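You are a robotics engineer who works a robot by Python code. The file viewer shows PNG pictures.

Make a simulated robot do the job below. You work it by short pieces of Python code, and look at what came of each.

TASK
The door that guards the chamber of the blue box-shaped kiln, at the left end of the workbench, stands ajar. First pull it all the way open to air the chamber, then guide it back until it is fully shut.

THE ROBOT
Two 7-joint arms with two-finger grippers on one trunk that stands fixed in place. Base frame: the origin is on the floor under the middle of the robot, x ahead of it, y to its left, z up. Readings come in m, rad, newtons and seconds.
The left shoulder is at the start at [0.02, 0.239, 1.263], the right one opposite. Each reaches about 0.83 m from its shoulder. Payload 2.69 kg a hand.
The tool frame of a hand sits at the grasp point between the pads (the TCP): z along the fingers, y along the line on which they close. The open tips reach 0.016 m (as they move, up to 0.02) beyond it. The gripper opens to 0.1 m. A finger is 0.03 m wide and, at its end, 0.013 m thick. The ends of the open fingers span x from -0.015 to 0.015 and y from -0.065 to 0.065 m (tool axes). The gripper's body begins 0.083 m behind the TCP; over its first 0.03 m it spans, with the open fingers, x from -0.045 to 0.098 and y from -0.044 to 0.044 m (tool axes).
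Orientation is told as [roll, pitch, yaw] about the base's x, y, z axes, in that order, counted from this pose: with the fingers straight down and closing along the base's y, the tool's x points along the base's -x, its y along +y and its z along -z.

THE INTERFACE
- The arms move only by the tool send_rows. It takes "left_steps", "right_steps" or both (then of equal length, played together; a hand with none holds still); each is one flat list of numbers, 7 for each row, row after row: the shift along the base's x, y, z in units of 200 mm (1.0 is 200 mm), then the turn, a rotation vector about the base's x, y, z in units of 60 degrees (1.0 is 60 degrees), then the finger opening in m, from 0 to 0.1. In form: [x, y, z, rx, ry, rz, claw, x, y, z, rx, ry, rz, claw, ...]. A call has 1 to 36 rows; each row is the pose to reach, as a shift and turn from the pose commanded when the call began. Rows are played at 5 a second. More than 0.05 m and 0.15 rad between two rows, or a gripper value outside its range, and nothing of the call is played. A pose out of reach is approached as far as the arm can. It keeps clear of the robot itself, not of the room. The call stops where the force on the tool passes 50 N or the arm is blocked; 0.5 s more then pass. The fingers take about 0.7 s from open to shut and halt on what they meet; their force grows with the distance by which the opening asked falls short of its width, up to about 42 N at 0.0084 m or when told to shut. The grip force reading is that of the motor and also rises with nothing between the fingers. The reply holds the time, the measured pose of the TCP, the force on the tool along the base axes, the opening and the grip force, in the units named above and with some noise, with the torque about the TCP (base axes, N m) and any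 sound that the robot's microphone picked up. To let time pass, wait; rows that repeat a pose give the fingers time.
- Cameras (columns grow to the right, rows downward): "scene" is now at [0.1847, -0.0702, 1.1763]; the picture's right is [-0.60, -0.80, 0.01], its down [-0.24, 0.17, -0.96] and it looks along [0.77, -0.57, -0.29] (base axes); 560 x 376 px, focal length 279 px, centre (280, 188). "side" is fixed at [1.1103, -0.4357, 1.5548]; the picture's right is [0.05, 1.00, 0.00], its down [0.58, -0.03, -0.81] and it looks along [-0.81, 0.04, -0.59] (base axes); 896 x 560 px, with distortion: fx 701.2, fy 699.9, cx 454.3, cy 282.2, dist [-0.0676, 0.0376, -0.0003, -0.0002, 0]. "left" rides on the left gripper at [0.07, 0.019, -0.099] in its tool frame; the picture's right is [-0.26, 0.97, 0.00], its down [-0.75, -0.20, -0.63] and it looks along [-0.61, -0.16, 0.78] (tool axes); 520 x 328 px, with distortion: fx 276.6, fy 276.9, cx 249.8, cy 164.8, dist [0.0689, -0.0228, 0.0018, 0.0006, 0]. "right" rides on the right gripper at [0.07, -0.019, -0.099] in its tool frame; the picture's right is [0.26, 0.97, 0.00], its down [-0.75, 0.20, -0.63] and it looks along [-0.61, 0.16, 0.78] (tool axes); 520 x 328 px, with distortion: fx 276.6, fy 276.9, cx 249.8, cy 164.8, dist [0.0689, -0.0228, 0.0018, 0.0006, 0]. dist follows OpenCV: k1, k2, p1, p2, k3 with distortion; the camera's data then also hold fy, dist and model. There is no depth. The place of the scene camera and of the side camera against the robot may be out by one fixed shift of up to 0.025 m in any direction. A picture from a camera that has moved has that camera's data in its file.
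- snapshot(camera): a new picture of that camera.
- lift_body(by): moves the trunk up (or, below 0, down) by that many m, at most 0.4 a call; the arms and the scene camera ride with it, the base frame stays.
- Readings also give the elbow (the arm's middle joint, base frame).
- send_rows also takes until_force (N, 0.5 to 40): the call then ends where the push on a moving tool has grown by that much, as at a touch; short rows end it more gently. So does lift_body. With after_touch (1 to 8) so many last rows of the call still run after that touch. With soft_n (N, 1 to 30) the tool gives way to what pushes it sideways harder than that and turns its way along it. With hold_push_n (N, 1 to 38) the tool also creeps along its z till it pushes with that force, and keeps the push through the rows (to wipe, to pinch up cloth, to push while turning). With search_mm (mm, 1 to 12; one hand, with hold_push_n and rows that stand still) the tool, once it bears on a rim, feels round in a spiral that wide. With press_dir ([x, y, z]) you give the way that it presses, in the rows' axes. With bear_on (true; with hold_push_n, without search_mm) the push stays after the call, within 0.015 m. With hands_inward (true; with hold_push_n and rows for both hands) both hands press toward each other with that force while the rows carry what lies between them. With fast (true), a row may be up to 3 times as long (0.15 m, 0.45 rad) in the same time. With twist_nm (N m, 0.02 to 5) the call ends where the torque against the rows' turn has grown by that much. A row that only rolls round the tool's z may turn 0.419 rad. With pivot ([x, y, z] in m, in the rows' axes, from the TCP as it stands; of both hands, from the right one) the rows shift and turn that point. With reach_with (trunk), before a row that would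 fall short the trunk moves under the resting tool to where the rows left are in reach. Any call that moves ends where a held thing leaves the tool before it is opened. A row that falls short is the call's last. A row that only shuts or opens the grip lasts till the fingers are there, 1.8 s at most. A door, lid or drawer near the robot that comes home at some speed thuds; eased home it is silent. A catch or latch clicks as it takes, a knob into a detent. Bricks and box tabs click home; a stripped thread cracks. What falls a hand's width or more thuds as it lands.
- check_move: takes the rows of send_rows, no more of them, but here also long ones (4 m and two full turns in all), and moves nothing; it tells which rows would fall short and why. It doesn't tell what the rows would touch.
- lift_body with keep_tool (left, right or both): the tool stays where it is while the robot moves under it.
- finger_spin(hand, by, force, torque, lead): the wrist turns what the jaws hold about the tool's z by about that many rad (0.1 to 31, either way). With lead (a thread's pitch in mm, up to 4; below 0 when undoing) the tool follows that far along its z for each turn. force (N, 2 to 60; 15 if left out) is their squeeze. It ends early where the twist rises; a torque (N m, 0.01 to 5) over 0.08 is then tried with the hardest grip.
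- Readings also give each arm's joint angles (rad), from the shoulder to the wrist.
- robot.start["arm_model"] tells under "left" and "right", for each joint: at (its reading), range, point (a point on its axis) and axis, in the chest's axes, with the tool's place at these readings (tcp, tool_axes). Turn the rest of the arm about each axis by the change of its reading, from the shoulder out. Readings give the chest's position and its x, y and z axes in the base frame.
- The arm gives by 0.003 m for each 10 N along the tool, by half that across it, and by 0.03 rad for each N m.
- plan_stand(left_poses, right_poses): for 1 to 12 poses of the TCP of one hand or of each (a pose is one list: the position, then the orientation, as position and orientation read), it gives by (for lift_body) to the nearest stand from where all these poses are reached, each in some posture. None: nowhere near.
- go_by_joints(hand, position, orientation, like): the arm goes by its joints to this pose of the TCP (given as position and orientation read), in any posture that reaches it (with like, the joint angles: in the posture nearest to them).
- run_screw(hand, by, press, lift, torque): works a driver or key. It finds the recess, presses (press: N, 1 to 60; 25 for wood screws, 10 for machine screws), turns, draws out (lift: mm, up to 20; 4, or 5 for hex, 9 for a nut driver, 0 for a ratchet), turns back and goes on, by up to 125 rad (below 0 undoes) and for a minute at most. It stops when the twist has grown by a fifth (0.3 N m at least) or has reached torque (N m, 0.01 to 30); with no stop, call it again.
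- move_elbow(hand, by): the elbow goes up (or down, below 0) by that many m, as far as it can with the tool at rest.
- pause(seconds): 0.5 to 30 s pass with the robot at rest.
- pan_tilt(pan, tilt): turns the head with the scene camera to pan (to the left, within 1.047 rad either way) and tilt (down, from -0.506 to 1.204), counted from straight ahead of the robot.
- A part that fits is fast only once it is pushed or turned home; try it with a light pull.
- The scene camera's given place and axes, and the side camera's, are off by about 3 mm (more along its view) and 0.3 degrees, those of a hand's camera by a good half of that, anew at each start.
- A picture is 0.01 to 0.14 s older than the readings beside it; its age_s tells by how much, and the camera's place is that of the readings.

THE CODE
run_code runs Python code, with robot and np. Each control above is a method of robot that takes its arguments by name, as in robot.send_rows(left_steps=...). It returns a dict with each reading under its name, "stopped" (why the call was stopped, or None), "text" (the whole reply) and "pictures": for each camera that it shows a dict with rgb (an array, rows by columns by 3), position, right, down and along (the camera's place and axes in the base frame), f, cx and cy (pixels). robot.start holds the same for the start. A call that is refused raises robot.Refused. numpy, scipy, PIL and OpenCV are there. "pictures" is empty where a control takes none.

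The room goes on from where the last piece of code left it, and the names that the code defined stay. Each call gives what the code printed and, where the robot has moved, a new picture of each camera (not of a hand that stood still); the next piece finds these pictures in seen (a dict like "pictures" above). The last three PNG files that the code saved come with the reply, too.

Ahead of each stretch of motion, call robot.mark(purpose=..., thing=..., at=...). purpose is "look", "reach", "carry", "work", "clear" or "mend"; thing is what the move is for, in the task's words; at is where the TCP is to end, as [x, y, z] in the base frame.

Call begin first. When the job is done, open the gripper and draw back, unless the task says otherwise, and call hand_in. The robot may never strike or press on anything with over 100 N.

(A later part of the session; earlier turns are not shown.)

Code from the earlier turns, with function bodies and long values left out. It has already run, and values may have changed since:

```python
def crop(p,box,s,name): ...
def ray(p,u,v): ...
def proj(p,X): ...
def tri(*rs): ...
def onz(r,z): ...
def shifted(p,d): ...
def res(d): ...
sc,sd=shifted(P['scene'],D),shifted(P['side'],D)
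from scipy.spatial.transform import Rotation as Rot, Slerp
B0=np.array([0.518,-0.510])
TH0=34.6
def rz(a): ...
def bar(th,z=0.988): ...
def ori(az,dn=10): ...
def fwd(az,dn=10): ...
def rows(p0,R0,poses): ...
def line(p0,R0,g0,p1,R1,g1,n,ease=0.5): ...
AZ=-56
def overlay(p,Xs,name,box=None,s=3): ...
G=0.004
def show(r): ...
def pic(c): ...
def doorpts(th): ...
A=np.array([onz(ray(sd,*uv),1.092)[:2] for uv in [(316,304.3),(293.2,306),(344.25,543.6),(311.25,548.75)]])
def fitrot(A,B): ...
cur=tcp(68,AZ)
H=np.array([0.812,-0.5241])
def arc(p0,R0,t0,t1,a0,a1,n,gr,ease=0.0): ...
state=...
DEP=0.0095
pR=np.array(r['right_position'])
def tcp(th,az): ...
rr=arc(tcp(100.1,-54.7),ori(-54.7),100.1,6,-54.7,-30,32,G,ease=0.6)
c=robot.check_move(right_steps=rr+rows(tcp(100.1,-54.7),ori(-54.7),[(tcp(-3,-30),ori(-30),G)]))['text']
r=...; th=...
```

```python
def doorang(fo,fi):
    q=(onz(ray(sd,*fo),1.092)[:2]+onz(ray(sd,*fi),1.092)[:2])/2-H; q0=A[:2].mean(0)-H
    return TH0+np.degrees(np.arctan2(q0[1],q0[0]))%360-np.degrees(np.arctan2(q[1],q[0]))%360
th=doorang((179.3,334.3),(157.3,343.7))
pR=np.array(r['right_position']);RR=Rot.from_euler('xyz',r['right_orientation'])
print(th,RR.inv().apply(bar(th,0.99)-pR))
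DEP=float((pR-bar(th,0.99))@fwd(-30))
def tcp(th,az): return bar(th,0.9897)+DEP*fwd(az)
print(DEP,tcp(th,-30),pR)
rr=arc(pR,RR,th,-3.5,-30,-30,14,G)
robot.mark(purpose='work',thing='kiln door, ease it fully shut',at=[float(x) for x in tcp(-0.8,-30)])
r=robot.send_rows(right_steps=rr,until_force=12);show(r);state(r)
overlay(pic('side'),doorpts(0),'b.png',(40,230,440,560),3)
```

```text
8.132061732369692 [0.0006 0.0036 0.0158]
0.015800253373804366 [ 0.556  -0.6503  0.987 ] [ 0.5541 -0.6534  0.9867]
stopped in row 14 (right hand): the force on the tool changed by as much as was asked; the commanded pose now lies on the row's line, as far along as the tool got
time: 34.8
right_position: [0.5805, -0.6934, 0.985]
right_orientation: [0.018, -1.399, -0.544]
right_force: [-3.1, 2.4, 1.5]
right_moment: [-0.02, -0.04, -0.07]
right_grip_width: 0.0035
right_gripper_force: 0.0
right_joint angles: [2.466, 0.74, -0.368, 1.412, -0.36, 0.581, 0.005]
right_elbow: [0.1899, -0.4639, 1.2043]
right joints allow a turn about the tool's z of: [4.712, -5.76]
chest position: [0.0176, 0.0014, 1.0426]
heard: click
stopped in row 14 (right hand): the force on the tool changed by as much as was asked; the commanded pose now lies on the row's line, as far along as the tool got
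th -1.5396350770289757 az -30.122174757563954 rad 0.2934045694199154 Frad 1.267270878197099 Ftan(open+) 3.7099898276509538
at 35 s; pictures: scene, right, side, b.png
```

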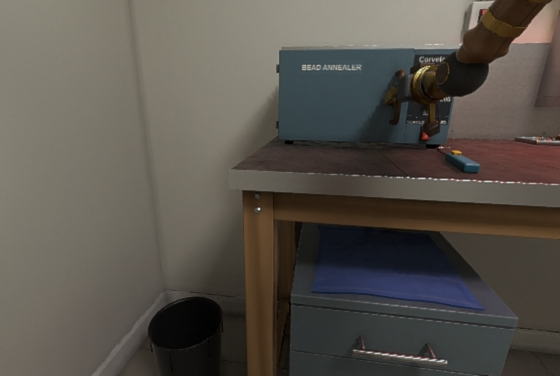

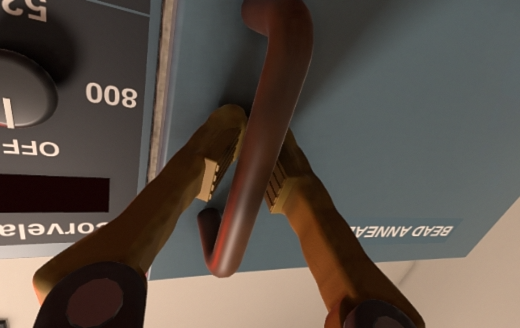

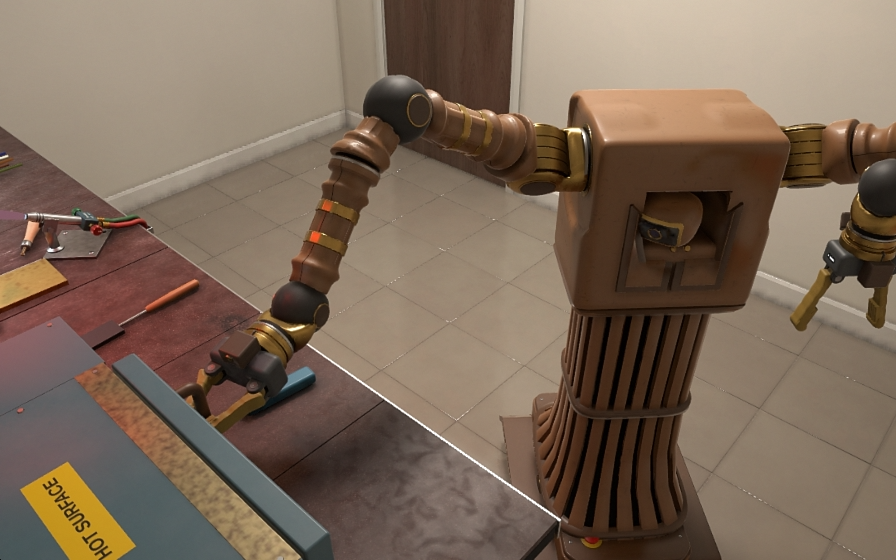

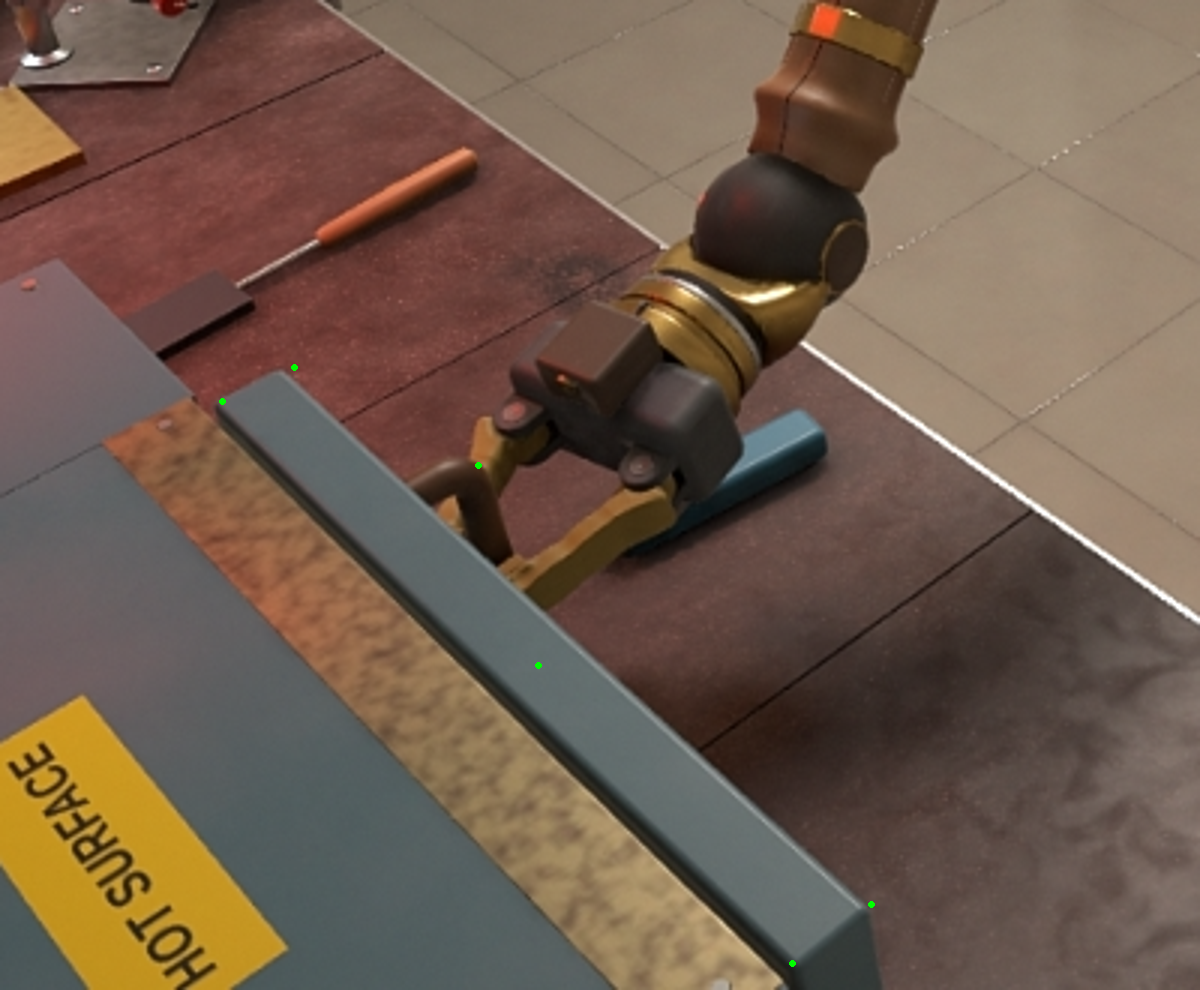

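```python
pR=np.array(r['right_position']);R30=ori(-30);f=fwd(-30);side=R30.apply([0,1,0])
p1=pR-0.007*f+0.002*side
end=p1-0.15*f+[0,0,0.015]
robot.mark(purpose='clear',thing='handle of the kiln door',at=[float(x) for x in end])
back=rows(p1,R30,line(p1,R30,0.04,end,R30,0.04,10,0.7))
for i,gw in enumerate([.04,.04,.045,.055,.07,.085,.1,.1,.1,.1]): back[7*i+6]=gw
c=robot.check_move(right_steps=back)['text'];print(c)
if 'every row' in c:
    r=robot.send_rows(right_steps=rows(pR,R30,[(pR+(p1-pR)*0.7,R30,0.016),(p1,R30,0.04)]));print(r['right_grip_width'],r['right_force'],r['stopped'])
    if r['right_grip_width']>0.03:
        r=robot.send_rows(right_steps=back);show(r)
overlay(pic('side'),doorpts(0),'b.png',(40,230,440,560),3)
crop(pic('scene'),(230,0,560,200),4,'a.png')
```

```text
every row is in reach
0.0397 [-2.0, 3.1, 0.6] None
None
time: 38.1
right_position: [0.4469, -0.616, 1.0265]
right_orientation: [0.042, -1.396, -0.565]
right_force: [0.4, 0.9, 0.5]
right_moment: [0.0, -0.01, -0.01]
right_grip_width: 0.0997
right_gripper_force: 0.0
right_joint angles: [2.841, 0.429, -0.775, 2.094, -0.421, 0.885, 0.155]
right_elbow: [0.1245, -0.3913, 1.3067]
right joints allow a turn about the tool's z of: [3.142, -6.283]
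chest position: [0.018, 0.001, 1.0422]
at 38 s; pictures: scene, right, side, b.png, a.png
```

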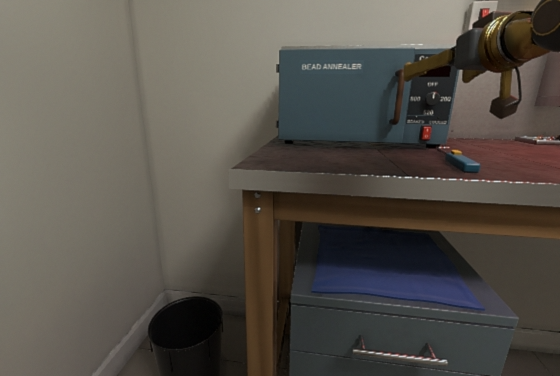

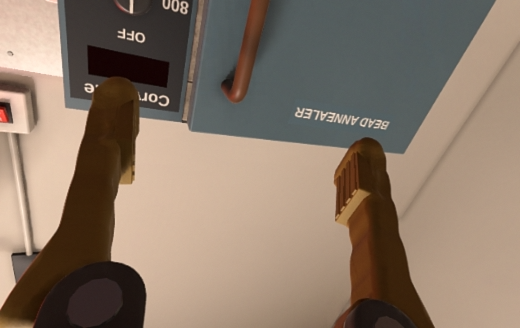

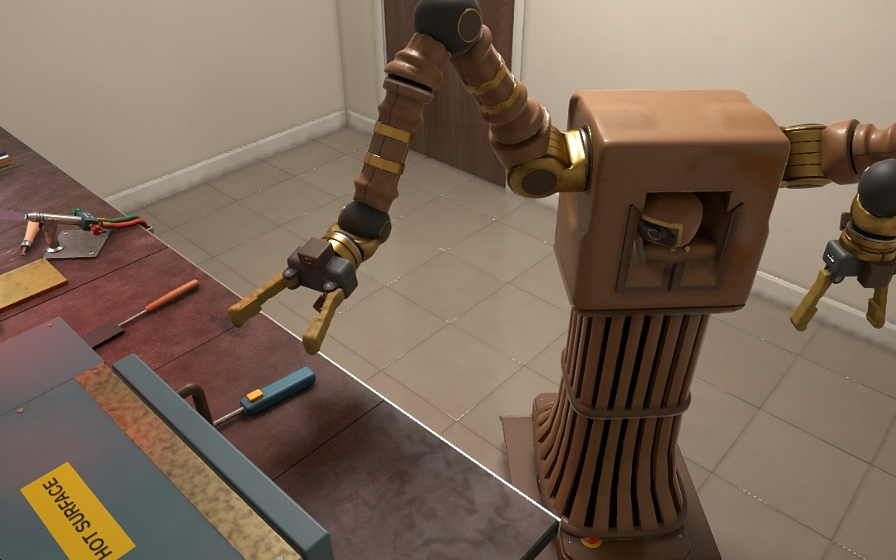

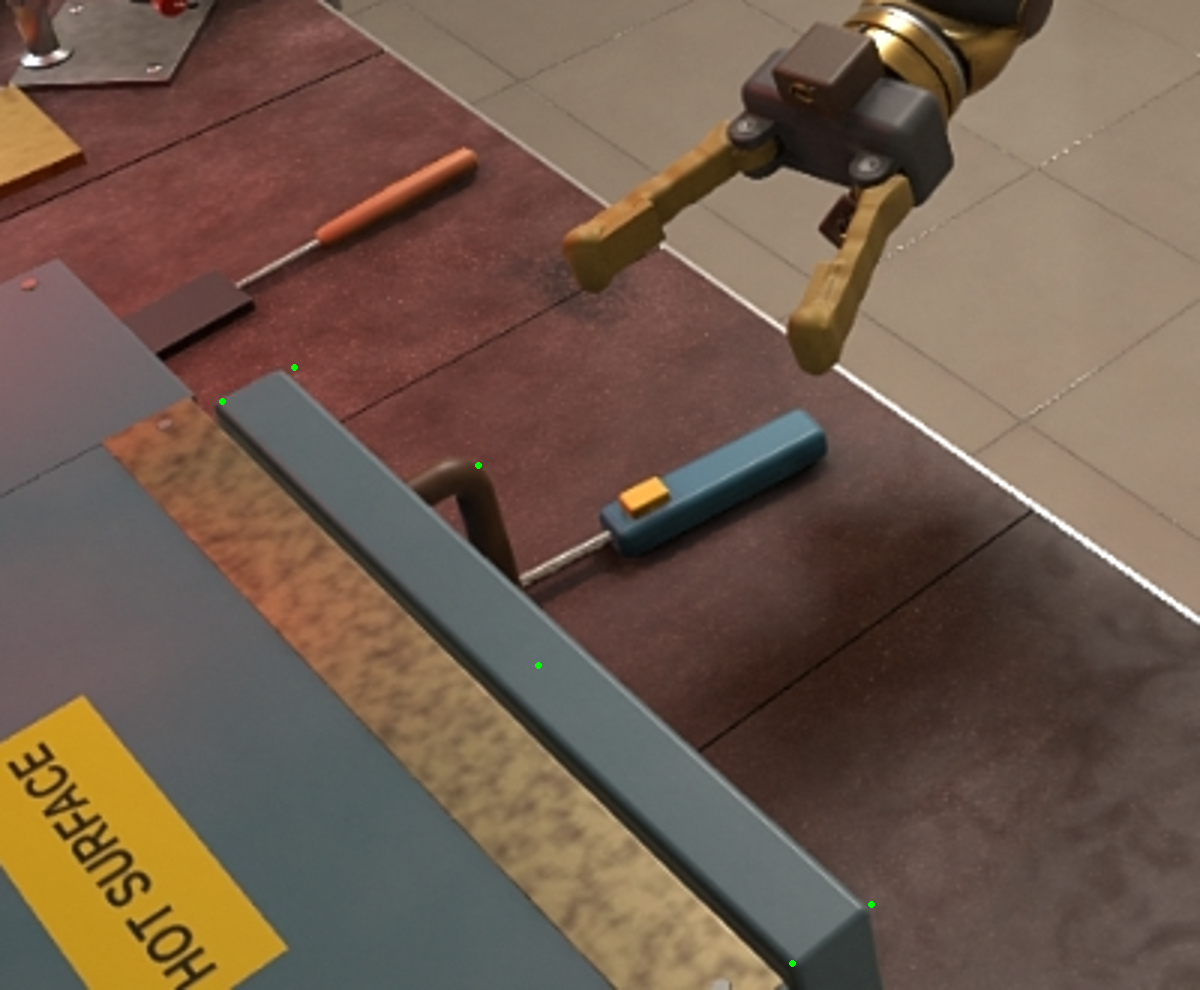

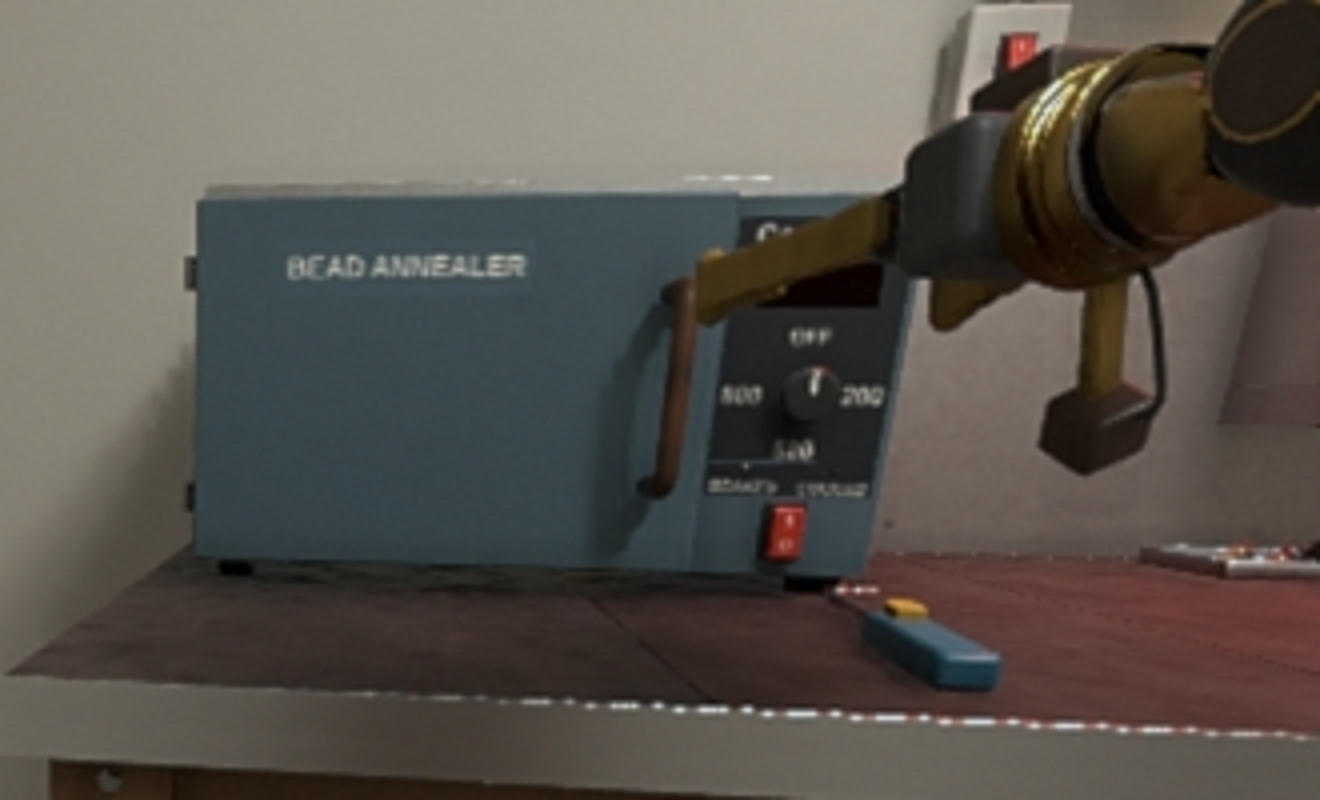

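Request:
hand_in()

```text
Handed in.
```

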